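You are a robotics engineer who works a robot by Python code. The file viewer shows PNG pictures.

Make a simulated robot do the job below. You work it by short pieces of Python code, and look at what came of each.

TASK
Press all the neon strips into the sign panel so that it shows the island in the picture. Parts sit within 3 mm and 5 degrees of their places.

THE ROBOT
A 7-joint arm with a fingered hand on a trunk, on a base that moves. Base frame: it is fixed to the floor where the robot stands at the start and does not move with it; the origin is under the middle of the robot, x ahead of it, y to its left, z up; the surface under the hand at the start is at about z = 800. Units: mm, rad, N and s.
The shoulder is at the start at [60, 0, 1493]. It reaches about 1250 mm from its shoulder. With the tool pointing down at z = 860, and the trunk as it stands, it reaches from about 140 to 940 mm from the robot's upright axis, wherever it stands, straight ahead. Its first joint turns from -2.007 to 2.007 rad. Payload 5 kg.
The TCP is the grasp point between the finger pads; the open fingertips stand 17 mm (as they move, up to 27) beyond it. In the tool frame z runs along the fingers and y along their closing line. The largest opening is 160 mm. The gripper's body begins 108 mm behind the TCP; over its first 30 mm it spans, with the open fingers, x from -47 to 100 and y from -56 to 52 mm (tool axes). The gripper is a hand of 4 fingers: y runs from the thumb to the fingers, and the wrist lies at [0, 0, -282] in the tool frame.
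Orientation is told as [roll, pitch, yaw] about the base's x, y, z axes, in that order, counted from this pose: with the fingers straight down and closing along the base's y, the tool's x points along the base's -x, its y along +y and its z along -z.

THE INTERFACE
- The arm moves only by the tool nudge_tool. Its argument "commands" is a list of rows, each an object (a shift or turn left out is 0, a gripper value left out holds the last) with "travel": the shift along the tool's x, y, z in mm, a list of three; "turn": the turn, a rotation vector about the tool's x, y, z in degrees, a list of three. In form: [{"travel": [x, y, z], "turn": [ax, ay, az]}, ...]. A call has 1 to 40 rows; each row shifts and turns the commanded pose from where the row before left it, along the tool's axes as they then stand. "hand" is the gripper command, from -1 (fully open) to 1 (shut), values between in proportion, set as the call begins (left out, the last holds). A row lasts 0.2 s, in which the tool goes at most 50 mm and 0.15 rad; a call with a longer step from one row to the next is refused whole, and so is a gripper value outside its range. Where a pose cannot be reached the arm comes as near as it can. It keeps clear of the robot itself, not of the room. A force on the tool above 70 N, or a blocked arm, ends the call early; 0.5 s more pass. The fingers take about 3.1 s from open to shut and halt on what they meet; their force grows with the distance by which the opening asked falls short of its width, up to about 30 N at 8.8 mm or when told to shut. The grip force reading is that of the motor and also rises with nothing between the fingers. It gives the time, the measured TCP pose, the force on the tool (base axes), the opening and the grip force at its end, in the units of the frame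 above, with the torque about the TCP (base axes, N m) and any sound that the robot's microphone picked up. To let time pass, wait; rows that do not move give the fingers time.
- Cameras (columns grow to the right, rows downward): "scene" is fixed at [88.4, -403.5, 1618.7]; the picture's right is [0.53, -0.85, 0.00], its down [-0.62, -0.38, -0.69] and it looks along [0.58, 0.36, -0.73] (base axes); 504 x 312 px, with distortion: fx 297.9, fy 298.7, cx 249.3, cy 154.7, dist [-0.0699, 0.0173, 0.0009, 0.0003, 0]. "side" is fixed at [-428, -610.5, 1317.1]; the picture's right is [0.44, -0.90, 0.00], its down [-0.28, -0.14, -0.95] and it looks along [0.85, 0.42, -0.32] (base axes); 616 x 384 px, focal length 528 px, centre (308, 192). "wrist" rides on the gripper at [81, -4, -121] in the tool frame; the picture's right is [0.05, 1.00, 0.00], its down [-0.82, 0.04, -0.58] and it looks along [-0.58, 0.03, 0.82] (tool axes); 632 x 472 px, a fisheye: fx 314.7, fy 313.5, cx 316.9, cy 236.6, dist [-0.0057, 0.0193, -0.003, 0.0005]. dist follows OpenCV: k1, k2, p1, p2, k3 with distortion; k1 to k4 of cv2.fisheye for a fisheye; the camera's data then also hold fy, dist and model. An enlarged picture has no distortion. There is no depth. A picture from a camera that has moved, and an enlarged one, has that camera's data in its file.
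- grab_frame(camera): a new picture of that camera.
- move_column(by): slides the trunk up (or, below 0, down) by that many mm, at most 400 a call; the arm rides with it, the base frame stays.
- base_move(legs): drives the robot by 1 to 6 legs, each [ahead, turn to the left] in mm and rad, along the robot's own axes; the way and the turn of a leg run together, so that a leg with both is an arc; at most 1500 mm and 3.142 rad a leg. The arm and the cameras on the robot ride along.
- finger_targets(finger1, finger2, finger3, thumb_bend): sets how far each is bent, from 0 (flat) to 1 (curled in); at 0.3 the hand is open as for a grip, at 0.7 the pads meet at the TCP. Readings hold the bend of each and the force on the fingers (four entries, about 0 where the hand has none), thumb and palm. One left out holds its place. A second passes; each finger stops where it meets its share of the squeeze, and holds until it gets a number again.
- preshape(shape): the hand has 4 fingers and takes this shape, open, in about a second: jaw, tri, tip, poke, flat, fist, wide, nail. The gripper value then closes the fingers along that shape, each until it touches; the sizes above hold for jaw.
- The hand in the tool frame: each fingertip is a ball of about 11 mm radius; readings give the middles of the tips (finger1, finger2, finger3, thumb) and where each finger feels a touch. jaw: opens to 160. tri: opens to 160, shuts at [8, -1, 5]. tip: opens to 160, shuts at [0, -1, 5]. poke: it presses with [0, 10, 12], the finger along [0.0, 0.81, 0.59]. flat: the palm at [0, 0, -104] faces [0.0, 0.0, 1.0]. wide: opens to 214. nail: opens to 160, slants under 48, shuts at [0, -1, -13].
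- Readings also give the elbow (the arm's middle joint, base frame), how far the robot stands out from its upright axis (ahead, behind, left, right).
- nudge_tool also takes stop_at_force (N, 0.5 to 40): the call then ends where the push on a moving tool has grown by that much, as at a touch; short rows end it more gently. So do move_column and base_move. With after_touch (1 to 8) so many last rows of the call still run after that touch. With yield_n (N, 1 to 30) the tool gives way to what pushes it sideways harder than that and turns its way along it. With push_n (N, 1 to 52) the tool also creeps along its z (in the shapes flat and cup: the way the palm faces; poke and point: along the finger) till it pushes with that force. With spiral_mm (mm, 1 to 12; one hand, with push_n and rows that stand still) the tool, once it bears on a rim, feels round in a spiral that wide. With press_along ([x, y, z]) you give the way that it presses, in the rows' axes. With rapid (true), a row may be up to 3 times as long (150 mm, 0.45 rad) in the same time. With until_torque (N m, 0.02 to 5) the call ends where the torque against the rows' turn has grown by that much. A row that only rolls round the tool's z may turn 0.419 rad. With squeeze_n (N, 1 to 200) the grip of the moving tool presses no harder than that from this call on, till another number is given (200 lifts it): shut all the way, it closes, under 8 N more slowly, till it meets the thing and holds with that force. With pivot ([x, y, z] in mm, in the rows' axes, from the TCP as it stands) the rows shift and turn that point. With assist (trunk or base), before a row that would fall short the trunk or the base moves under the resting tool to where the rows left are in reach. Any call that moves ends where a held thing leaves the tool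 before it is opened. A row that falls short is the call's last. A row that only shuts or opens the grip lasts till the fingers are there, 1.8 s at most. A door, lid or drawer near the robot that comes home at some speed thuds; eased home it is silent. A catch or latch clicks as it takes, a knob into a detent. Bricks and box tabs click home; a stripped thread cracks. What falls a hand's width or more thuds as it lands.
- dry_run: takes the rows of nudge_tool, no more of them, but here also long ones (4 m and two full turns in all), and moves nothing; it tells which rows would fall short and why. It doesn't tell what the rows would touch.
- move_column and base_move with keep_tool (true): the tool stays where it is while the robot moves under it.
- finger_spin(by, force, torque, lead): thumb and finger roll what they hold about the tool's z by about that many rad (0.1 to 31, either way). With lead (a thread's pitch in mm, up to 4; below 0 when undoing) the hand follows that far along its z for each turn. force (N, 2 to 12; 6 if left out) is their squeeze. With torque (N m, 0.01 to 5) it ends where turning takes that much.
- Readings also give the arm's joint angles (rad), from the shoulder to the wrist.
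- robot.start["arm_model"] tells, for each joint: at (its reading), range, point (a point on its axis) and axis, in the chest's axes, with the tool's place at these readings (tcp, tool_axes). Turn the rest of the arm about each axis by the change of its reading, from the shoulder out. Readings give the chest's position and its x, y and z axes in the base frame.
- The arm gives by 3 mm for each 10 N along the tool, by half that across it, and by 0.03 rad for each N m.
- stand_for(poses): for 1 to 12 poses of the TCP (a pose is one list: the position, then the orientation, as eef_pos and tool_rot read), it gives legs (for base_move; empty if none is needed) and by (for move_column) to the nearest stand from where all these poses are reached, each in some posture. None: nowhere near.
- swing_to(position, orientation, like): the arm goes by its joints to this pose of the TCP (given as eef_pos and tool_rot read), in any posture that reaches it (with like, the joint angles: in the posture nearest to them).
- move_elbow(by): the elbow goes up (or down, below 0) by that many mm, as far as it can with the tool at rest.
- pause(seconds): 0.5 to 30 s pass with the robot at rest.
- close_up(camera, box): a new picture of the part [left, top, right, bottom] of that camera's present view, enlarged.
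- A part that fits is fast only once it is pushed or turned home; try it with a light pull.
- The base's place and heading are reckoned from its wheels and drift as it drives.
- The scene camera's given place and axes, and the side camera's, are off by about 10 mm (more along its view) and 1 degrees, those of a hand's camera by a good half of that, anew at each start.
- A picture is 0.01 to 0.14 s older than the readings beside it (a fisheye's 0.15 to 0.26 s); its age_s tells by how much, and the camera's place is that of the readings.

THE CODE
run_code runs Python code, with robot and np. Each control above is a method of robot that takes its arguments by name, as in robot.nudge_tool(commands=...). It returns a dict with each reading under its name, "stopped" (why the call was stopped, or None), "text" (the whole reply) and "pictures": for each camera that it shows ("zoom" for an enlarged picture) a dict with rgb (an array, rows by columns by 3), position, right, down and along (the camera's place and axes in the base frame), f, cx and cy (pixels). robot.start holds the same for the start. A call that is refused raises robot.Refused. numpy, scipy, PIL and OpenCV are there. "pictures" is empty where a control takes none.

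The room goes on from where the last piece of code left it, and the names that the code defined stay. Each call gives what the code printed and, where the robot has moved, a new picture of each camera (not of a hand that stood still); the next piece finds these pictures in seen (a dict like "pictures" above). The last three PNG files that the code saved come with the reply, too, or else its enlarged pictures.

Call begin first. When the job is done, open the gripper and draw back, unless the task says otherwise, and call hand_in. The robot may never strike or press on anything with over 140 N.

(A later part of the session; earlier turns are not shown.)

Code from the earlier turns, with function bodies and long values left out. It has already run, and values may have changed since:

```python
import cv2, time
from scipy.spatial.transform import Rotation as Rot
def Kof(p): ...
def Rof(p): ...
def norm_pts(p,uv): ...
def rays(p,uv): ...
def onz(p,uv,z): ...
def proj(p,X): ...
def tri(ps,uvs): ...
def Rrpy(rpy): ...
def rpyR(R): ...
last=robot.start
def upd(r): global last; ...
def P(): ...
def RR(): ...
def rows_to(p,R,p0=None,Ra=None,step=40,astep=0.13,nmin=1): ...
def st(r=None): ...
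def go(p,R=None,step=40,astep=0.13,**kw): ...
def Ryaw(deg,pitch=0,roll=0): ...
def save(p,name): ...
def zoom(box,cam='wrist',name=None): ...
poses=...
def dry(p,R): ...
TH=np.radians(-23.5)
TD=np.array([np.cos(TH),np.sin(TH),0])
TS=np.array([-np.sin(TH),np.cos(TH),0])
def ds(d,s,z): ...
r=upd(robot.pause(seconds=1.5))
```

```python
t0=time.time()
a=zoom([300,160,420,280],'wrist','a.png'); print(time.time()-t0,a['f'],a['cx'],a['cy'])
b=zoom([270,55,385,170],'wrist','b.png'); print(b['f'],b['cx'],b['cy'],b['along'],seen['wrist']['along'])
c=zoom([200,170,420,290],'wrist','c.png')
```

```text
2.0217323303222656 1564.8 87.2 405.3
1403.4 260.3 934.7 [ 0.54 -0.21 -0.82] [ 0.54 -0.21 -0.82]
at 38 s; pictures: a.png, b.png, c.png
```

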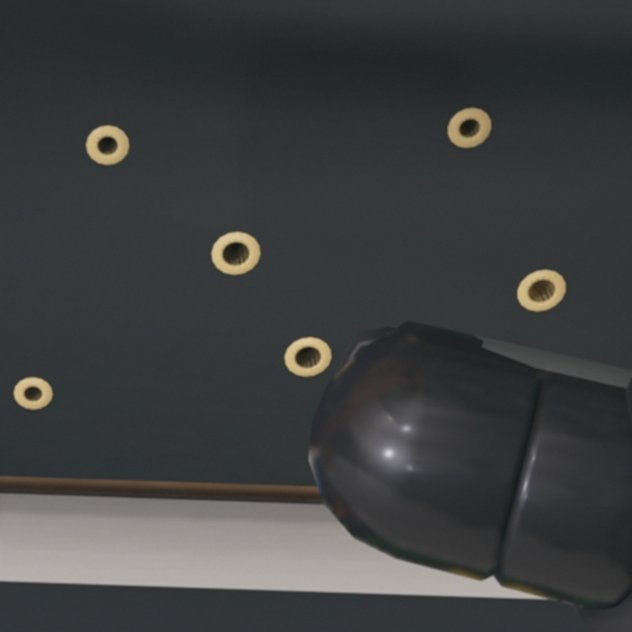

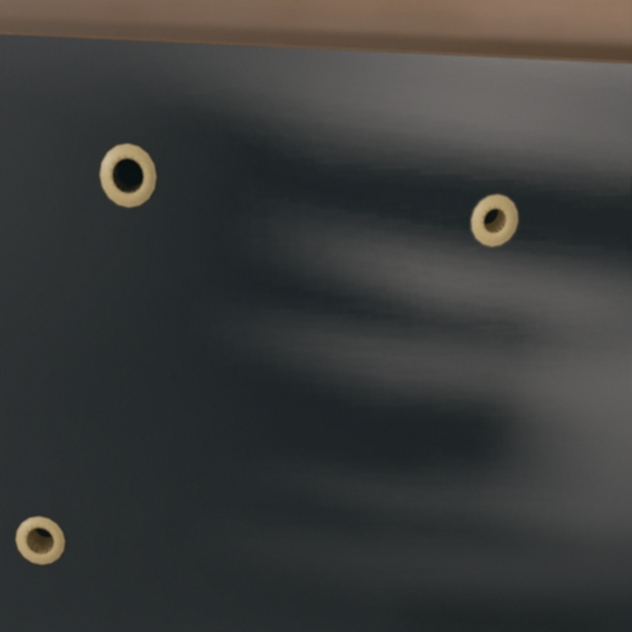

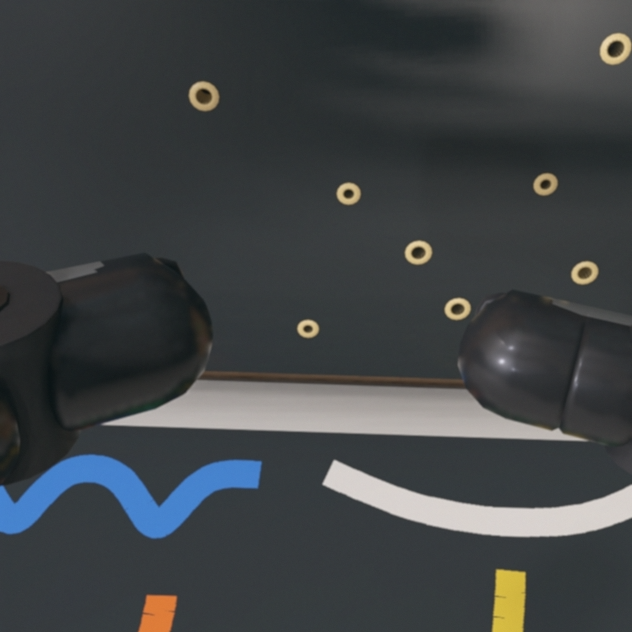

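```python
r=upd(robot.preshape(shape='tip'))
def rings(p,z=828):
    im=p['rgb'].astype(np.float32); g=im[...,0]-im[...,2]
    g=cv2.GaussianBlur(g,(0,0),0.6)
    m=((g>24)&(im[...,1]-im[...,2]>14)&(im[...,1]>70)).astype(np.uint8)
    cs,h=cv2.findContours(m,cv2.RETR_CCOMP,cv2.CHAIN_APPROX_NONE); out=[]
    for i,c in enumerate(cs):
        if h[0][i][3]>=0 or len(c)<20: continue
        c=c[:,0].astype(float)
        if c.min()<2 or c[:,0].max()>m.shape[1]-3 or c[:,1].max()>m.shape[0]-3: continue
        X=onz(p,c,z)[:,:2]; A=np.c_[2*X,np.ones(len(X))]; s=np.linalg.lstsq(A,(X**2).sum(1),rcond=None)[0]
        ce=s[:2]; rad=np.sqrt(s[2]+ce@ce); res=np.std(np.linalg.norm(X-ce,axis=1))
        if 3.3<rad<6 and res<0.3: out.append((proj(p,[ce[0],ce[1],z])[0],ce,rad,res))
    return out
def boxfor(X,pad=10,cam=None):
    w=cam or robot.grab_frame(camera='wrist')['pictures']['wrist']
    uv=proj(w,X); lo=uv.min(0)-pad; hi=uv.max(0)+pad; c=(lo+hi)/2; hw=max(hi-lo)/2
    return [max(0,c[0]-hw),max(0,c[1]-hw),min(631,c[0]+hw),min(471,c[1]+hw)]
cal=[]
def survey():
    upd(robot.pause(seconds=0.6))
    w=robot.grab_frame(camera='wrist')['pictures']['wrist']; zs=[]; n=0
    for s0,s1 in ((-140,60),(60,240)):
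        b=boxfor([ds(d,s,828) for d in (520,710) for s in (s0,s1)],0,w)
        try: z=zoom(b)
        except robot.Refused as e: print(e); continue
        z['rings']=rings(z); n+=len(z['rings']); zs.append(z)
    cal.append(zs); print(P(),np.degrees(last['tool_rot']),n)
go(ds(600,50,980),Ryaw(-23.5)); survey()
save(cal[-1][0],'a.png'); save(cal[-1][1],'b.png')
for z in cal[-1]:
    for q in z['rings']: print(q[0],q[1]@TD[:2],q[1]@TS[:2],round(q[2],2),round(q[3],2))
```

```text
[ 569.3 -193.7  980.6] [  0.06   0.   -23.49] 18
[563.47 565.04] 690.6799877864177 42.45299166552723 4.27 0.13
[316.4  562.98] 696.0028650873776 -79.59784938440055 4.23 0.15
[398.61 555.64] 689.5694490376617 -38.51772646548393 5.04 0.16
[595.11 454.37] 632.0598001380561 54.70970929224788 4.03 0.12
[480.6  374.61] 599.8690957576615 5.410776156226442 4.88 0.12
[295.63 367.23] 600.9486502008616 -70.29484025505575 4.13 0.12
[522.44 190.87] 534.5962784290095 23.045374523501327 4.89 0.09
[200.74 157.78] 530.8445764282039 -88.50649620367257 4.01 0.1
[200.98 587.13] 694.3965811590546 151.00340775383333 4.28 0.14
[158.35 559.7 ] 680.9071861568741 128.75915771005046 4.99 0.13
[ 93.9  551.27] 678.1170286570078 99.45608258999353 5.01 0.13
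[203.76 518.53] 659.420189408875 144.3740440970336 4.97 0.13
[ 59.79 500.66] 654.2798676956173 81.71408085858953 4.93 0.12
[356.13 454.27] 627.1433209146305 199.5790559155164 4.24 0.12
[170.13 438.82] 624.671765496446 122.89616803791539 4.15 0.11
[231.49 316.43] 577.3877185080703 135.98475478162763 4.94 0.1
[394.64 201.66] 538.5689235204725 181.39269108063218 4.93 0.09
[113.87 182.5 ] 538.1235435259491 87.02201114691357 4.12 0.09
at 41 s; pictures: scene, wrist, side, a.png, b.png
```

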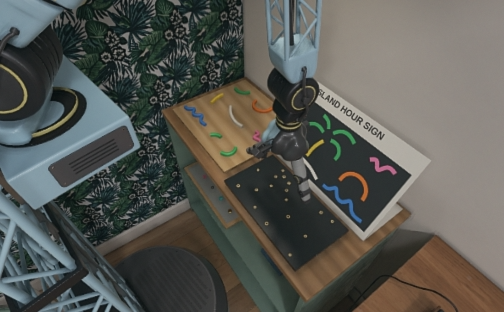

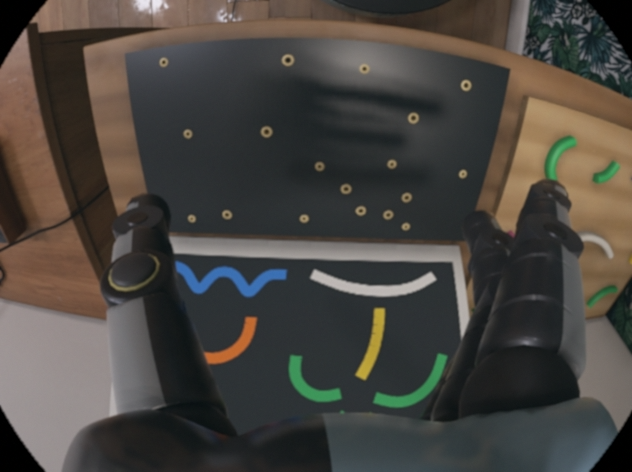

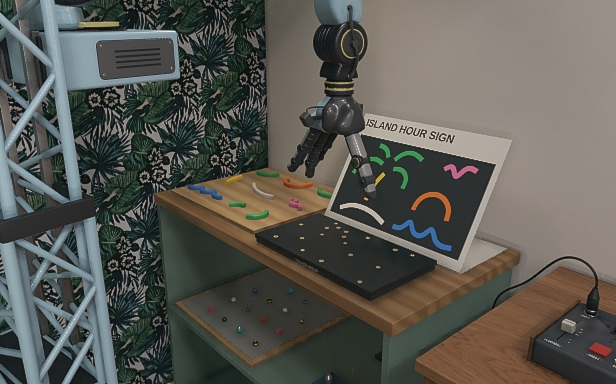

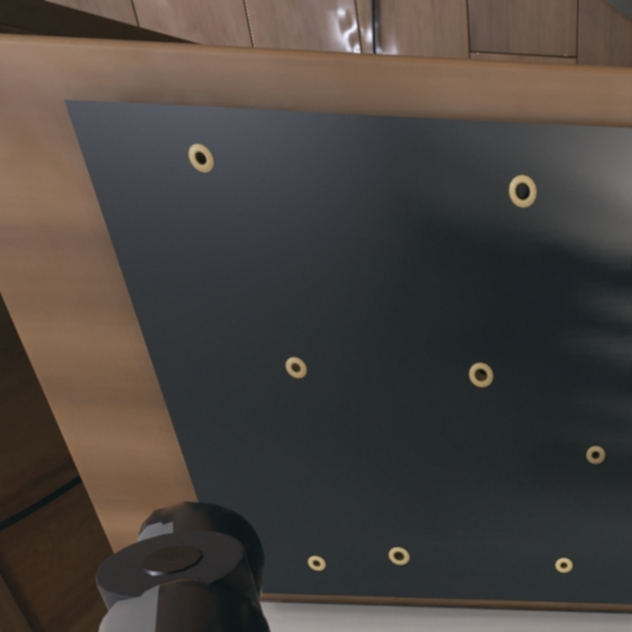

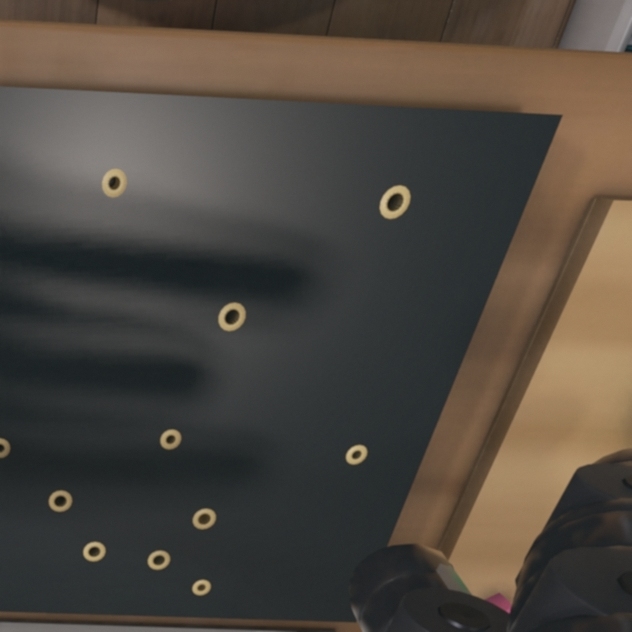

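```python
sock0=np.array([q[1] for z in cal[0] for q in z['rings']]); srad=np.array([q[2] for z in cal[0] for q in z['rings']])
def survey():
    upd(robot.pause(seconds=0.6))
    w=robot.grab_frame(camera='wrist')['pictures']['wrist']; zs=[]; n=0
    X=np.c_[sock0,np.full(18,828.)]; uv=proj(w,X)
    ok=(uv[:,0]>100)&(uv[:,0]<520)&(uv[:,1]>25)&(uv[:,1]<380)
    sv=X@TS
    for sel in (ok&(sv<60),ok&(sv>=60)):
        if sel.sum()<2: continue
        z=zoom(boxfor(X[sel],16,w)); z['rings']=rings(z); n+=len(z['rings']); zs.append(z)
    cal.append(zs); print(P(),np.degrees(last['tool_rot']),last['joint angles'],n)
for (d,s,z,yaw,pit) in [(620,90,900,-23.5,0),(600,60,950,30,0),(600,20,950,-80,0),(600,60,960,-135,0),(580,60,960,-203,0),(600,90,900,-113,0)]:
    go(ds(d,s,z),Ryaw(yaw,pit)); survey()
```

```text
[ 605.8 -164.5  898.2] [  0.17  -0.06 -23.61] [0.445, 0.97, 0.002, 2.169, -0.195, 0.002, -1.635] 17
[ 574.1 -184.5  952.4] [-0.06  0.06 30.31] [0.567, 0.852, 0.056, 2.239, -0.73, 0.066, -2.128] 24
[ 558.4 -221.1  948.5] [ -0.11   0.11 -79.81] [0.581, 0.862, -0.016, 2.203, 0.131, 0.08, -1.126] 22
[ 573.2 -183.4  960.7] [   0.      0.06 -135.28] [0.449, 0.831, -0.075, 2.246, 0.682, 0.087, -0.618] 21
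[ 556.6 -177.   957.8] [ -0.11  -0.06 157.11] [0.417, 0.833, -0.124, 2.286, 1.283, 0.098, -0.038] 17
[ 586.2 -158.8  901.9] [   0.17   -0.06 -113.27] [0.476, 0.958, 0.021, 2.215, 0.508, -0.038, -0.792] 24
at 58 s; pictures: scene, wrist, side, 080_zoom.png, 084_zoom.png, 085_zoom.png
```

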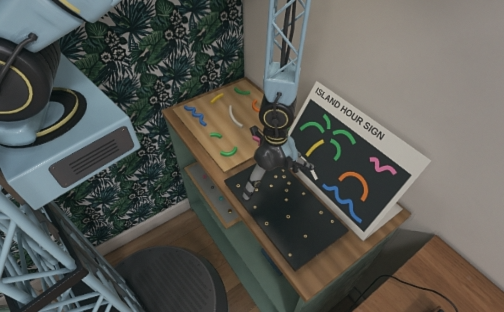

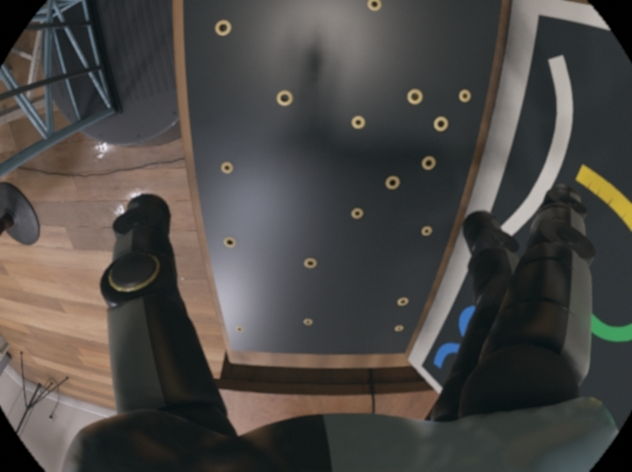

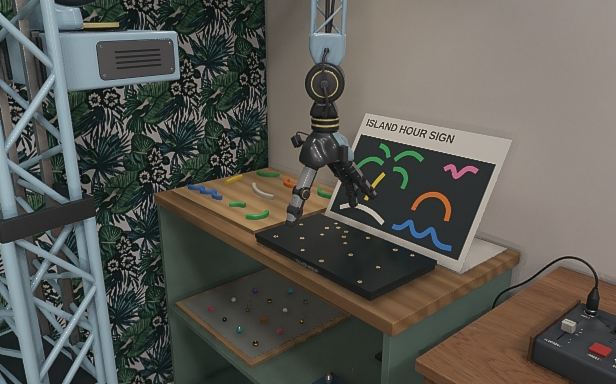

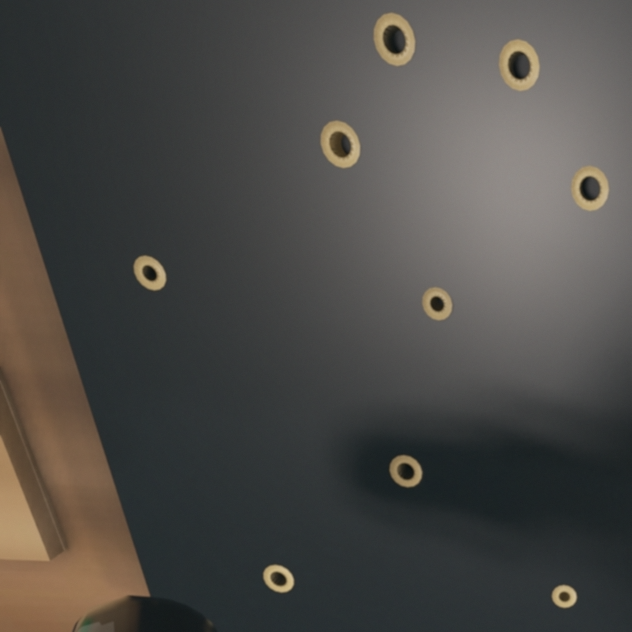

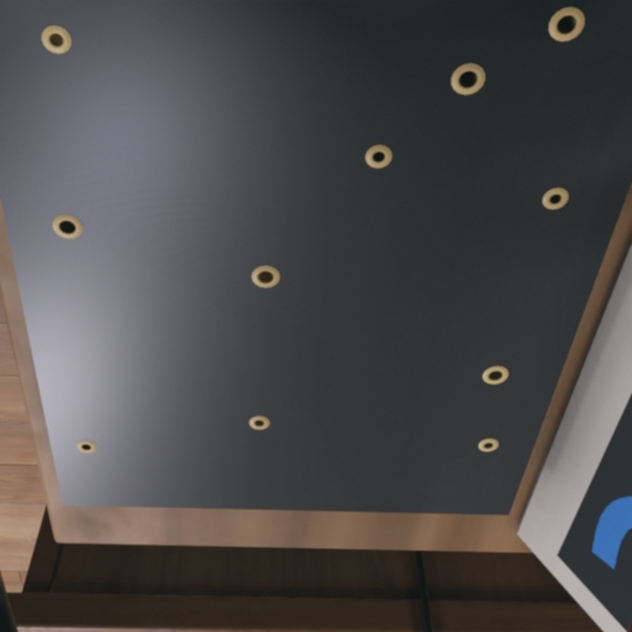

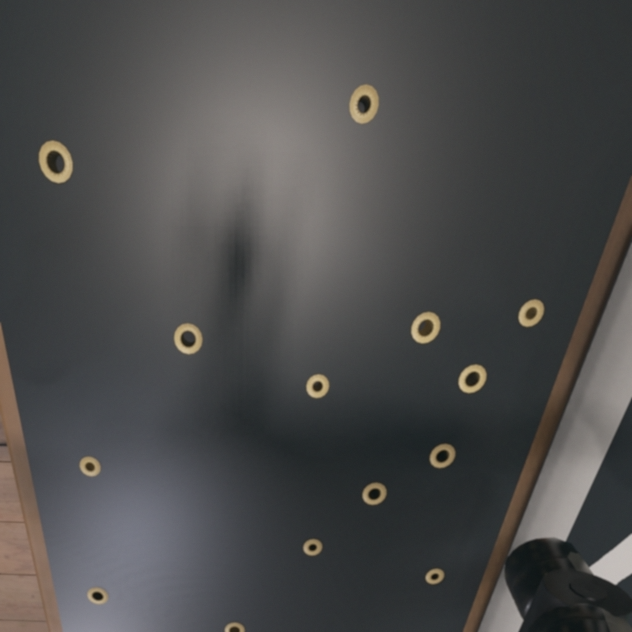

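```python
def Rtilt(yaw,tx=0,ty=0): return Ryaw(yaw)@Rot.from_rotvec(np.radians([tx,ty,0])).as_matrix()
go(ds(580,60,970),Ryaw(-60))
for (d,s,z,yaw,tx,ty) in [(570,60,960,-23.5,0,25),(600,60,970,-23.5,22,0),(600,60,970,-23.5,-22,0)]:
    go(ds(d,s,z),Rtilt(yaw,tx,ty)); survey()
from scipy.optimize import least_squares
def obs_of(cal):
    O=[]
    for vi,zs in enumerate(cal):
        for z in zs:
            for uv,ce,rad,res in z['rings']:
                dd=np.linalg.norm(sock0-ce,axis=1); j=dd.argmin()
                if dd[j]<13 and abs(rad-srad[j])<0.5: O.append((vi,j,norm_pts(z,uv)[0]))
    return O
def orth(R):
    u,_,v=np.linalg.svd(R); return u@v
def ba(cal,sp=0.3,sr=0.001):
    O=obs_of(cal); nv=len(cal); vi=np.array([o[0] for o in O]); jj=np.array([o[1] for o in O]); nn=np.array([o[2][:2] for o in O])
    Rs=np.array([orth(Rof(zs[0])) for zs in cal]); ps=np.array([zs[0]['position'] for zs in cal])
    def f(x):
        dr=Rot.from_rotvec(x[:3]/100).as_matrix(); dt=x[3:6]; X=np.c_[x[7:43].reshape(18,2),np.full(18,x[6])]; e=x[43:].reshape(nv,6)
        Rv=Rot.from_rotvec(e[:,:3]*sr).as_matrix()@Rs@dr; pv=ps+Rs@dt+e[:,3:]*sp
        c=np.einsum('ni,nij->nj',X[jj]-pv[vi],Rv[vi])
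        return np.r_[((c[:,:2]/c[:,2:]-nn)/0.0004).ravel(),e.ravel()]
    x0=np.r_[np.zeros(6),828,sock0.ravel(),np.zeros(6*nv)]
    s=least_squares(f,x0,loss='soft_l1',f_scale=3); x=s.x; cov=np.linalg.inv(s.jac.T@s.jac)
    print('rot deg',np.degrees(x[:3]/100),'dt',x[3:6],'z',x[6],'sd',np.sqrt(np.diag(cov))[:9],'rms',np.std(s.fun[:2*len(O)]))
    e=x[43:].reshape(nv,6); print(np.c_[e[:,:3]*sr*1000,e[:,3:]*sp])
    return x
xb=ba(cal)
```

```text
[ 546.4 -172.3  960.8] [ -0.06  25.15 -23.72] [0.466, 0.925, 0.002, 2.021, -0.208, 0.63, -1.653] 18
[ 573.9 -184.7  969.5] [-21.89  -0.06 -23.2 ] [-0.157, 0.935, -0.487, 2.292, -0.286, -0.016, -1.255] 23
[ 574.1 -185.   969.9] [ 21.83  -0.11 -23.55] [1.112, 0.942, 0.459, 2.136, -0.164, 0.346, -2.014] 18
rot deg [ 0.44  0.23 -0.  ] dt [-2.71  1.24 -4.45] z 822.0829856116674 sd [0.04 0.11 0.16 0.21 0.34 0.65 0.8  0.34 0.31] rms 0.34091033824211286
[[ 0.24  0.46 -2.15 -0.47 -0.28  0.74]
 [ 0.31 -0.33  0.81  0.29  0.55  0.37]
 [-0.39  0.28 -1.56 -0.68 -0.32  0.64]
 [ 0.48 -0.11 -1.2  -0.25 -0.79 -1.26]
 [-0.33  0.06  0.62  0.08 -0.03  0.06]
 [ 0.68  0.23  1.12  0.07  0.95 -0.49]
 [-0.41 -0.47  0.8   0.52 -0.21  0.66]
 [ 0.02 -0.41  0.68  0.27  0.09  0.09]
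 [-0.2   0.31 -0.36 -0.6   0.11 -0.34]
 [-0.45 -0.31  0.47  0.72  0.07 -0.87]]
at 68 s; pictures: scene, wrist, side, 097_zoom.png, 101_zoom.png, 102_zoom.png
```

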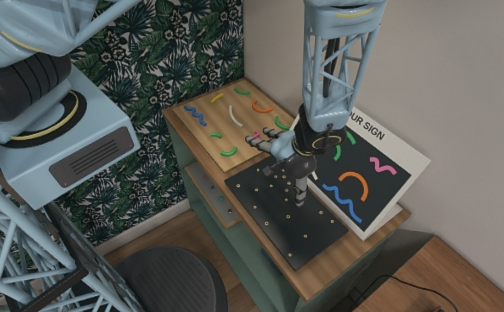

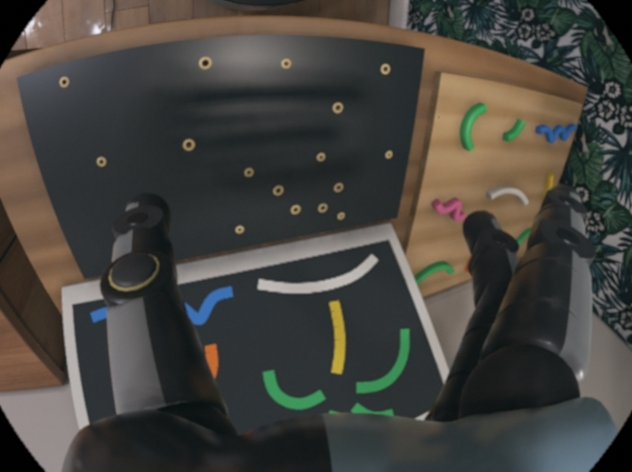

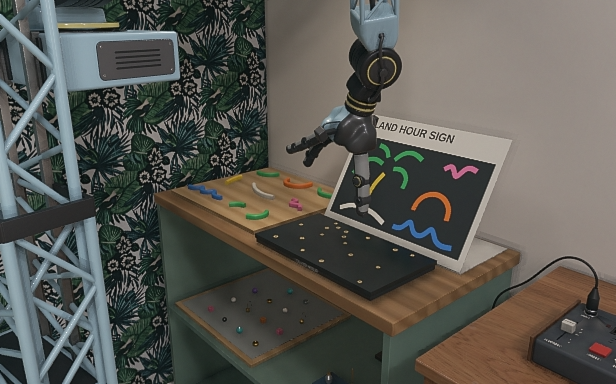

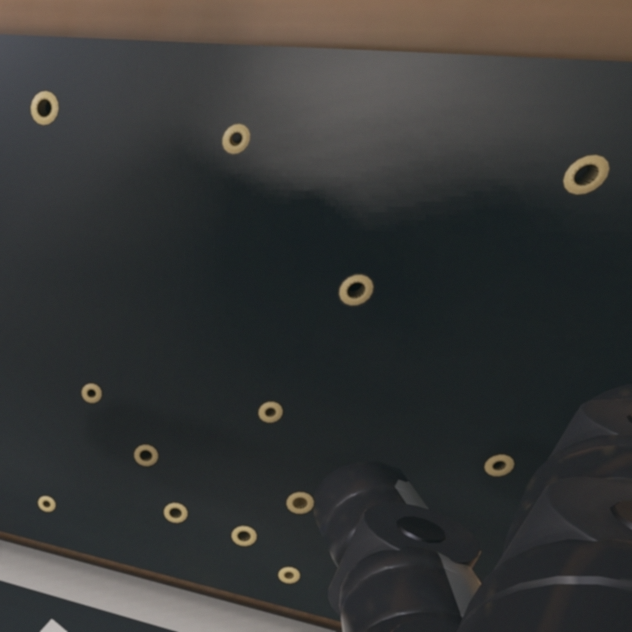

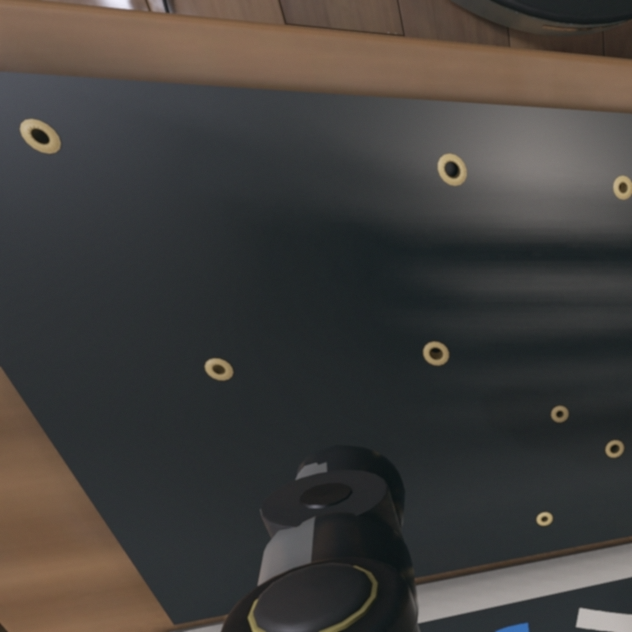

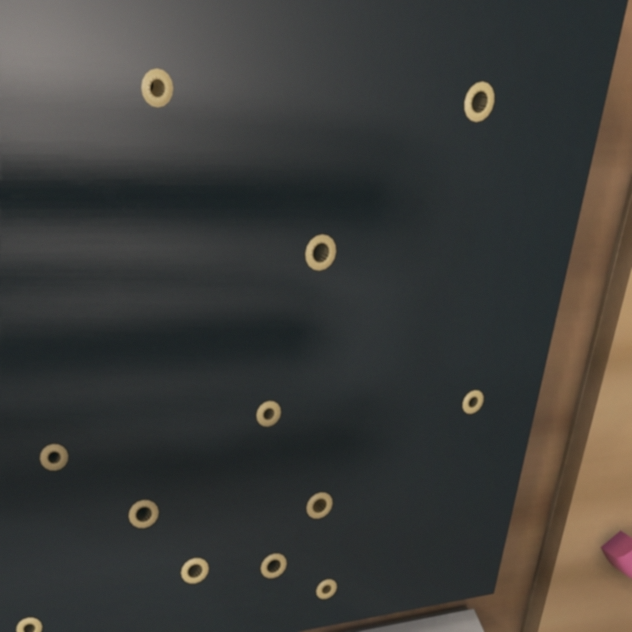

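```python
xb=ba(cal,0.6,0.0012)
DR=Rot.from_rotvec(xb[:3]/100).as_matrix(); DT=xb[3:6].copy(); ZP=xb[6]; SOCK=np.c_[xb[7:43].reshape(18,2),np.full(18,ZP)]
for j in range(18): print(j,round(SOCK[j]@TD,1),round(SOCK[j]@TS,1),'L' if srad[j]>4.6 else 's')
def corr(p):
    q=dict(p); R=orth(Rof(p)); q['position']=np.array(p['position'])+R@DT; R=R@DR
    q['right'],q['down'],q['along']=R.T; return q
def wgrab():
    w=corr(robot.grab_frame(camera='wrist')['pictures']['wrist']); w['tcp']=P(); w['Rt']=RR(); return w
def wz(box,name=None): return corr(zoom(box,'wrist',name))
go(ds(600,120,1000),Ryaw(-23.5)); go(ds(720,480,1000),Ryaw(-23.5)); upd(robot.pause(seconds=0.6)); st()
w=wgrab(); tray0=wz(boxfor([ds(d,s,812) for d in (570,890) for s in (310,700)],0,w),'a.png')
```

```text
rot deg [0.44 0.21 0.04] dt [-2.68  1.26 -4.4 ] z 822.2000732105275 sd [0.05 0.13 0.19 0.3  0.58 1.11 1.39 0.56 0.48] rms 0.310731420110797
[[ 0.56  0.31 -2.05 -0.53 -0.38  0.77]
 [ 0.14 -0.24  0.84  0.32  0.56  0.42]
 [-0.41 -0.06 -1.53 -0.79 -0.33  0.66]
 [ 0.77 -0.43 -1.1  -0.34 -0.85 -1.26]
 [-0.24  0.13  0.66  0.13 -0.07  0.09]
 [ 0.34  0.33  1.19  0.13  1.03 -0.49]
 [-0.13 -0.22  0.81  0.62 -0.3   0.75]
 [ 0.15 -0.2   0.66  0.37  0.13  0.13]
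 [-0.43 -0.03 -0.36 -0.75  0.18 -0.39]
 [-0.62 -0.23  0.45  0.79  0.11 -0.84]]
0 692.4 39.9 s
1 697.5 -86.2 s
2 691.1 -43.8 L
3 632.1 52.7 s
4 598.7 1.5 L
5 599.7 -76.8 s
6 531.1 19.7 L
7 527.1 -96.0 s
8 696.6 152.3 s
9 682.7 129.3 L
10 679.7 98.8 L
11 660.5 145.6 L
12 655.1 80.6 L
13 627.3 203.1 s
14 624.6 123.4 s
15 575.6 137.1 L
16 535.3 184.6 L
17 534.8 86.3 s
t 72.3 pos [851.6, 155.8, 999.1] rpy [ -0.29   0.17 -23.32] F [-0.3, 0.5, 0.0] T [0.03, -0.01, 0.04] gap 159.5 ff 0.1 stop None
at 72 s; pictures: scene, wrist, side, a.png
```

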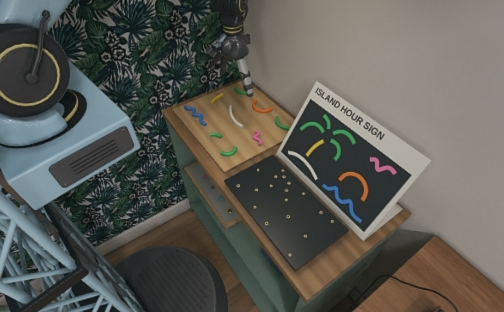

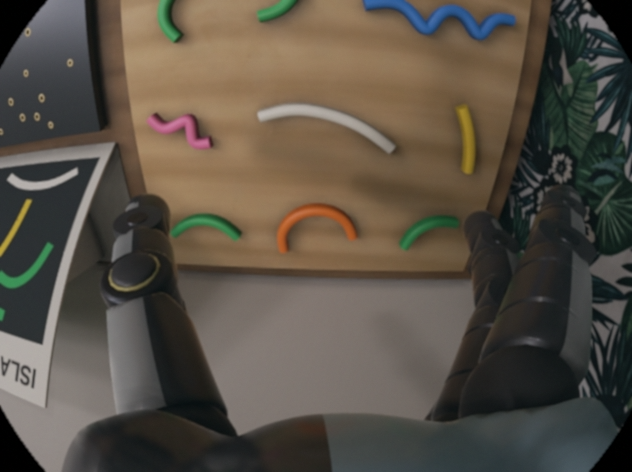

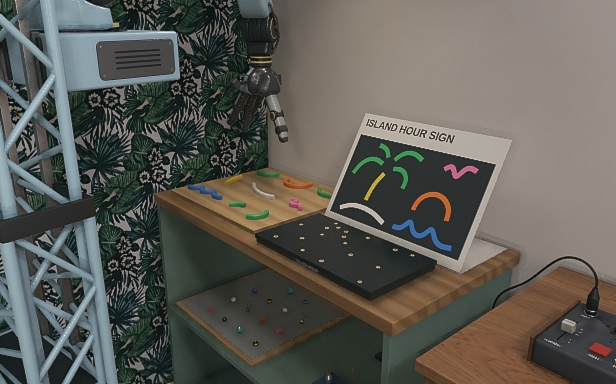

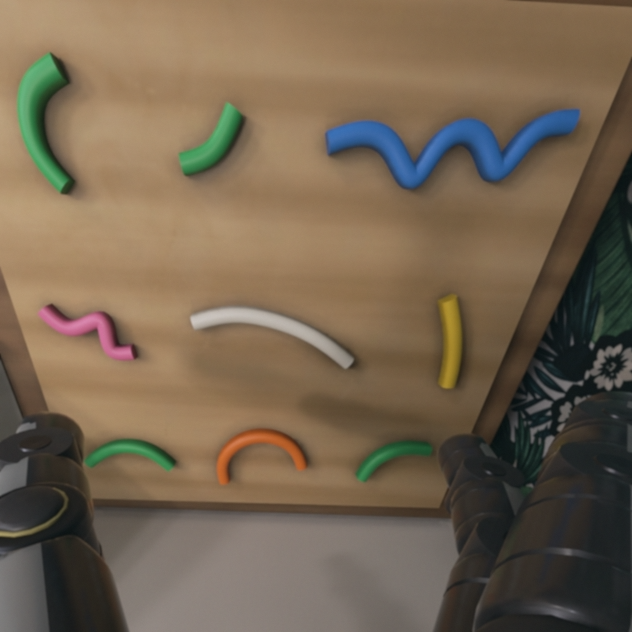

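```python
px={'gnear':[35,120],'gsmall':[215,145],'blue':[455,145],'pink':[90,330],'white':[272,330],'yellow':[450,340],'gright':[130,452],'orange':[262,452],'gfar':[393,458]}
C={k:onz(tray0,uv,812)[0] for k,uv in px.items()}
for k in C: print(k,round(C[k]@TD),round(C[k]@TS))
def box3(c,r,w): return boxfor([c+[a,b,0] for a in (-r,r) for b in (-r,r)],0,w)
go(ds(560,450,900),Ryaw(-23.5)); upd(robot.pause(seconds=0.6)); st()
w=wgrab()
wz(box3(C['gsmall'],25,w),'a.png'); wz(box3(C['white'],50,w),'b.png'); wz(box3(C['pink'],28,w),'c.png')
```

```text
gnear 591 327
gsmall 596 443
blue 587 603
pink 721 334
white 712 490
yellow 712 646
gright 845 349
orange 837 489
gfar 836 629
t 74.3 pos [692.5, 190.5, 901.0] rpy [  0.11  -0.06 -23.38] F [0.8, 0.0, -0.3] T [0.01, -0.02, 0.0] gap 159.5 ff 0.0 stop None
at 74 s; pictures: scene, wrist, side, a.png, b.png, c.png
```

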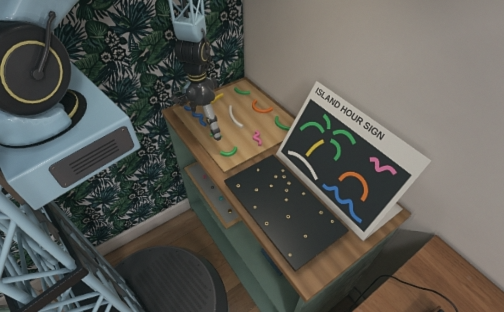

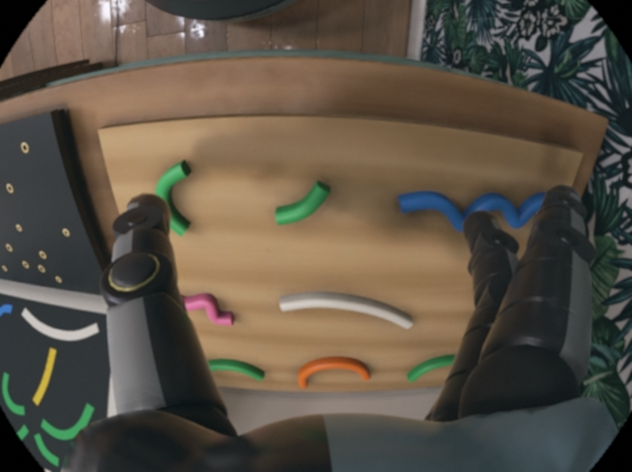

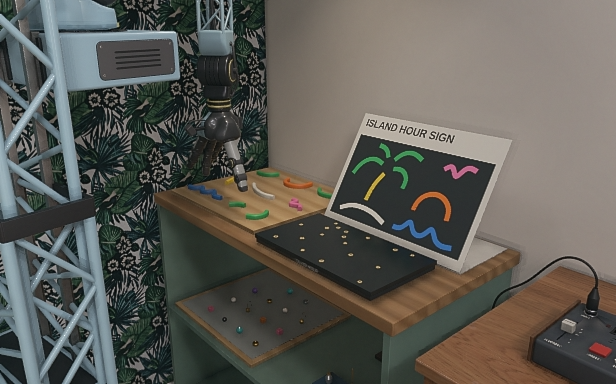

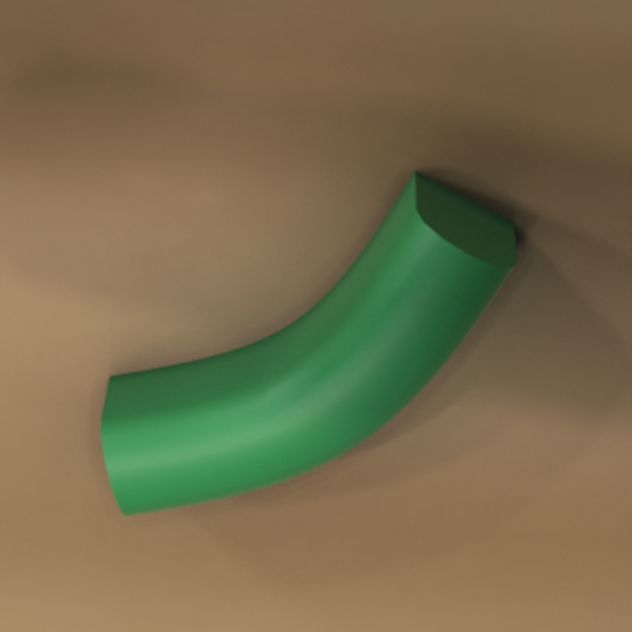

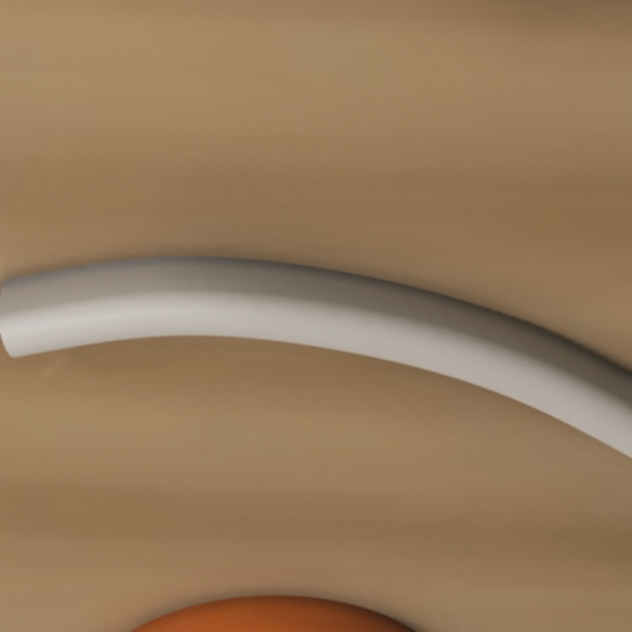

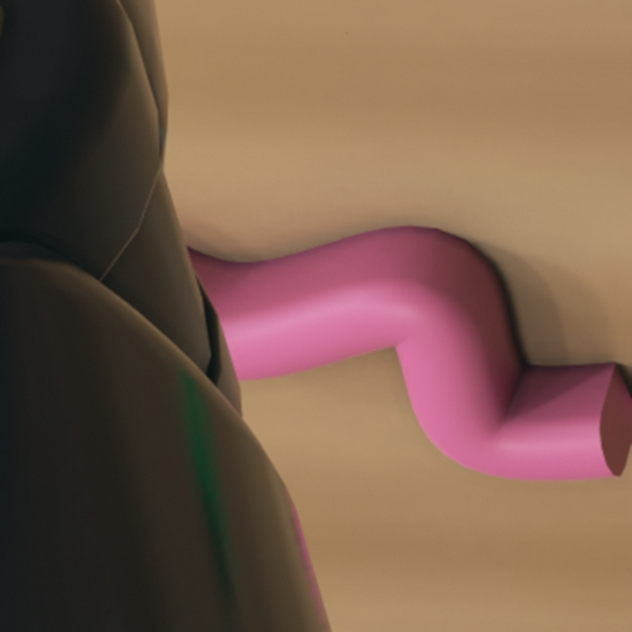

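```python
go(ds(560,300,1020),Ryaw(-23.5)); go(ds(600,50,1130),Ryaw(-23.5)); upd(robot.pause(seconds=0.6)); st()
w=wgrab(); save(w,'a.png')
```

```text
t 78.2 pos [565.5, -191.9, 1130.0] rpy [  0.    -0.06 -23.78] F [0.0, -0.8, 0.0] T [-0.03, -0.02, 0.0] gap 159.5 ff 0.0 stop None
at 78 s; pictures: scene, wrist, side, a.png
```

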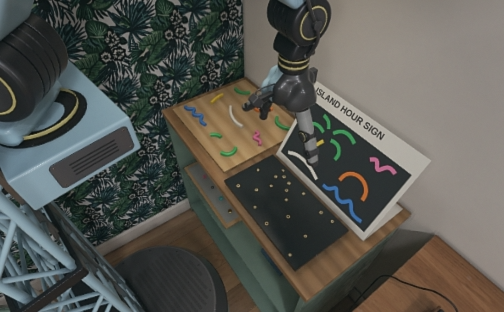

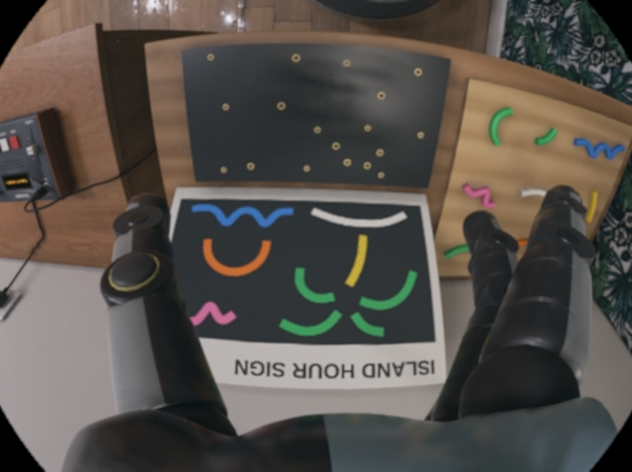

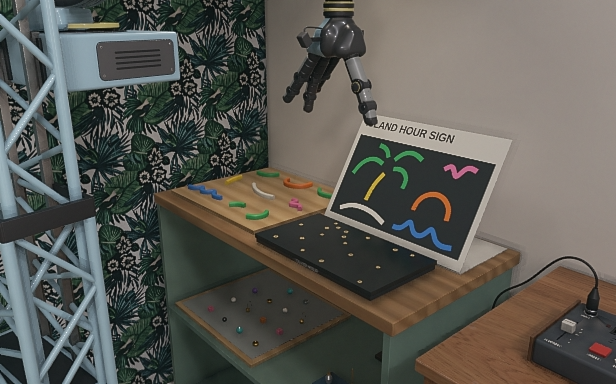

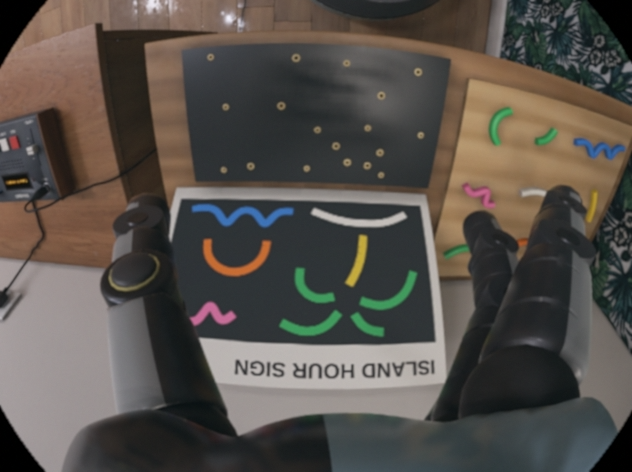

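```python
go(ds(560,20,1170),Ryaw(-23.5)); upd(robot.pause(seconds=0.6)); st()
w=wgrab(); cardv=wz([195,170,465,400],'a.png'); panv=wz([205,40,470,230],'b.png')
```

```text
t 79.6 pos [523.5, -205.8, 1170.4] rpy [ -0.34   0.23 -23.66] F [0.2, 0.7, 0.1] T [-0.03, 0.0, 0.0] gap 159.5 ff 0.0 stop None
at 80 s; pictures: scene, wrist, side, a.png, b.png
```

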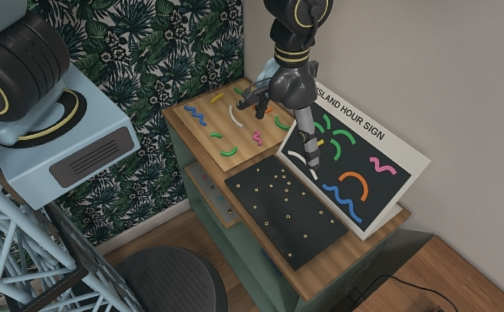

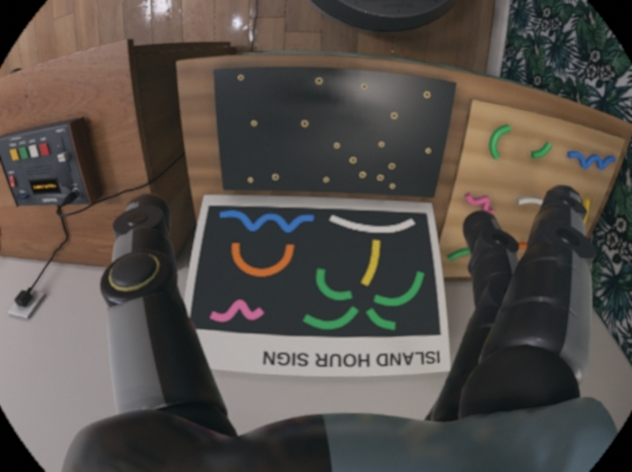

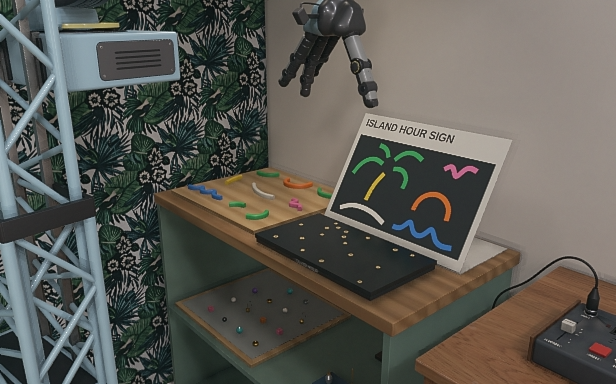

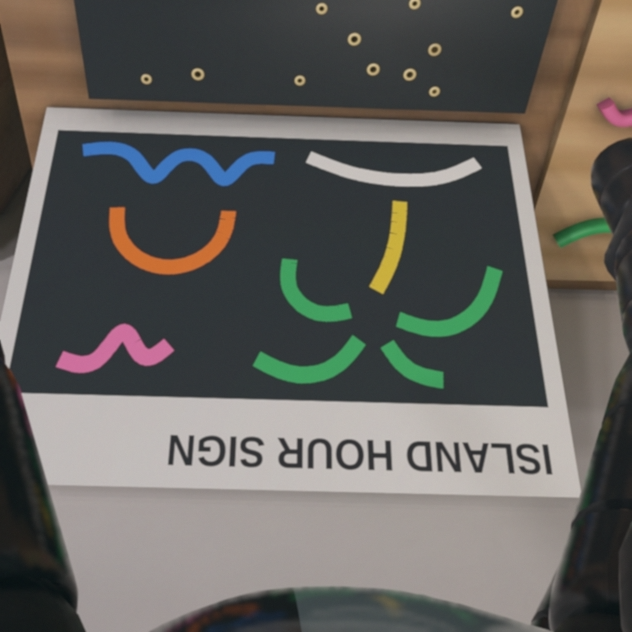

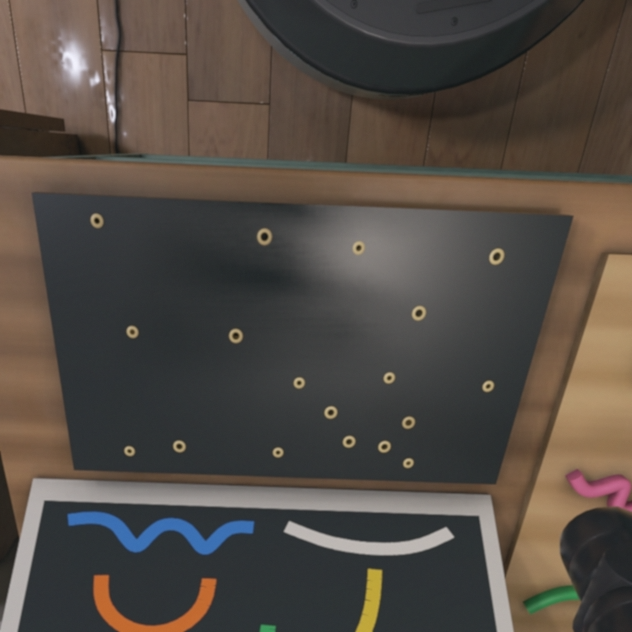

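```python
from scipy.ndimage import map_coordinates
def localize(zs,verbose=False):
    # zs: corrected pictures from one resting pose; refine the camera pose on the socket map
    O=[]
    for z in zs:
        for uv,ce,rad,res in rings(z,ZP):
            dd=np.linalg.norm(SOCK[:,:2]-ce,axis=1); j=dd.argmin()
            if dd[j]<5 and abs(rad-1.04*srad[j])<0.45: O.append((j,norm_pts(z,uv)[0][:2]))
    R=Rof(zs[0]); p=zs[0]['position']
    if not O: return R,p,0
    jj=[o[0] for o in O]; nn=np.array([o[1] for o in O])
    def f(x):
        c=(SOCK[jj]-p-x[3:]*0.8)@(Rot.from_rotvec(x[:3]*0.0013).as_matrix()@R)
        return np.r_[((c[:,:2]/c[:,2:]-nn)/0.0002).ravel(),x]
    s=least_squares(f,np.zeros(6),loss='soft_l1',f_scale=2); x=s.x
    if verbose: print('loc n',len(O),'dr mrad',x[:3]*1.3,'dp',x[3:]*0.8,'rms',np.std(s.fun[:-6]).round(2))
    return Rot.from_rotvec(x[:3]*0.0013).as_matrix()@R,p+x[3:]*0.8,len(O)
def withpose(z,R,p):
    q=dict(z); q['right'],q['down'],q['along']=R.T; q['position']=p; return q
def edge_line(g,a,b,wd=5):
    a=np.array(a,float);b=np.array(b,float);t=(b-a)/np.linalg.norm(b-a);n=np.array([-t[1],t[0]]);pts=[]
    o=np.linspace(-wd,wd,41)
    for u in np.linspace(0.06,0.94,60):
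        c=a+(b-a)*u; q=c+o[:,None]*n; v=map_coordinates(g,[q[:,1],q[:,0]],order=1); d=np.abs(np.diff(v))**2
        pts.append(c+n*((o[1:]+o[:-1])/2@d)/d.sum())
    vx,vy,x0,y0=cv2.fitLine(np.array(pts,np.float32),cv2.DIST_HUBER,0,0.01,0.01).ravel()
    return np.cross([x0,y0,1],[x0+vx,y0+vy,1])
def quad(g,cs):
    L=[edge_line(g,cs[i],cs[(i+1)%4]) for i in range(4)]; out=[]
    for i in range(4):
        x=np.cross(L[i-1],L[i]); out.append(x[:2]/x[2])
    return np.array(out)
R_,p_,n=localize([panv],True); pv=withpose(panv,R_,p_)
im=pv['rgb'].astype(float); qp=quad(im[...,0]-im[...,2],[[33,193],[573,215],[496,483],[75,469]])
PC=onz(pv,qp,ZP); print(np.c_[PC@TD,PC@TS],[np.linalg.norm(PC[i]-PC[i-1]) for i in range(4)])
qc=quad(cardv['rgb'].astype(float).mean(2),[[58,130],[508,146],[548,406],[12,392]]); print(qc)
SC=3.0
def topix(X): X=np.array(X).reshape(-1,3); return np.c_[(250-X@TS)*SC,(730-X@TD)*SC]
Hc=cv2.getPerspectiveTransform(qc.astype(np.float32),topix(PC).astype(np.float32))
cardw=cv2.warpPerspective(cardv['rgb'],Hc,(1170,690),flags=cv2.INTER_CUBIC)
o=cardw.copy()
for j,q in enumerate(topix(SOCK)):
    cv2.circle(o,(int(round(q[0])),int(round(q[1]))),8 if srad[j]>4.6 else 5,(255,0,0),1); cv2.putText(o,str(j),(int(q[0])+12,int(q[1])+22),0,0.6,(255,255,0),1)
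save(o,'a.png')
```

```text
loc n 18 dr mrad [-1.06  0.2  -0.43] dp [-0.53  0.32  0.03] rms 0.61
[[ 512.77 -138.21]
 [ 507.7   230.25]
 [ 712.92  232.66]
 [ 717.61 -135.61]] [np.float64(204.85203408957176), np.float64(368.49300733258934), np.float64(205.23671544872482), np.float64(368.2967528067842)]
[[ 57.59 129.83]
 [506.86 145.77]
 [547.45 406.47]
 [  5.63 391.87]]
at 80 s; pictures: a.png
```

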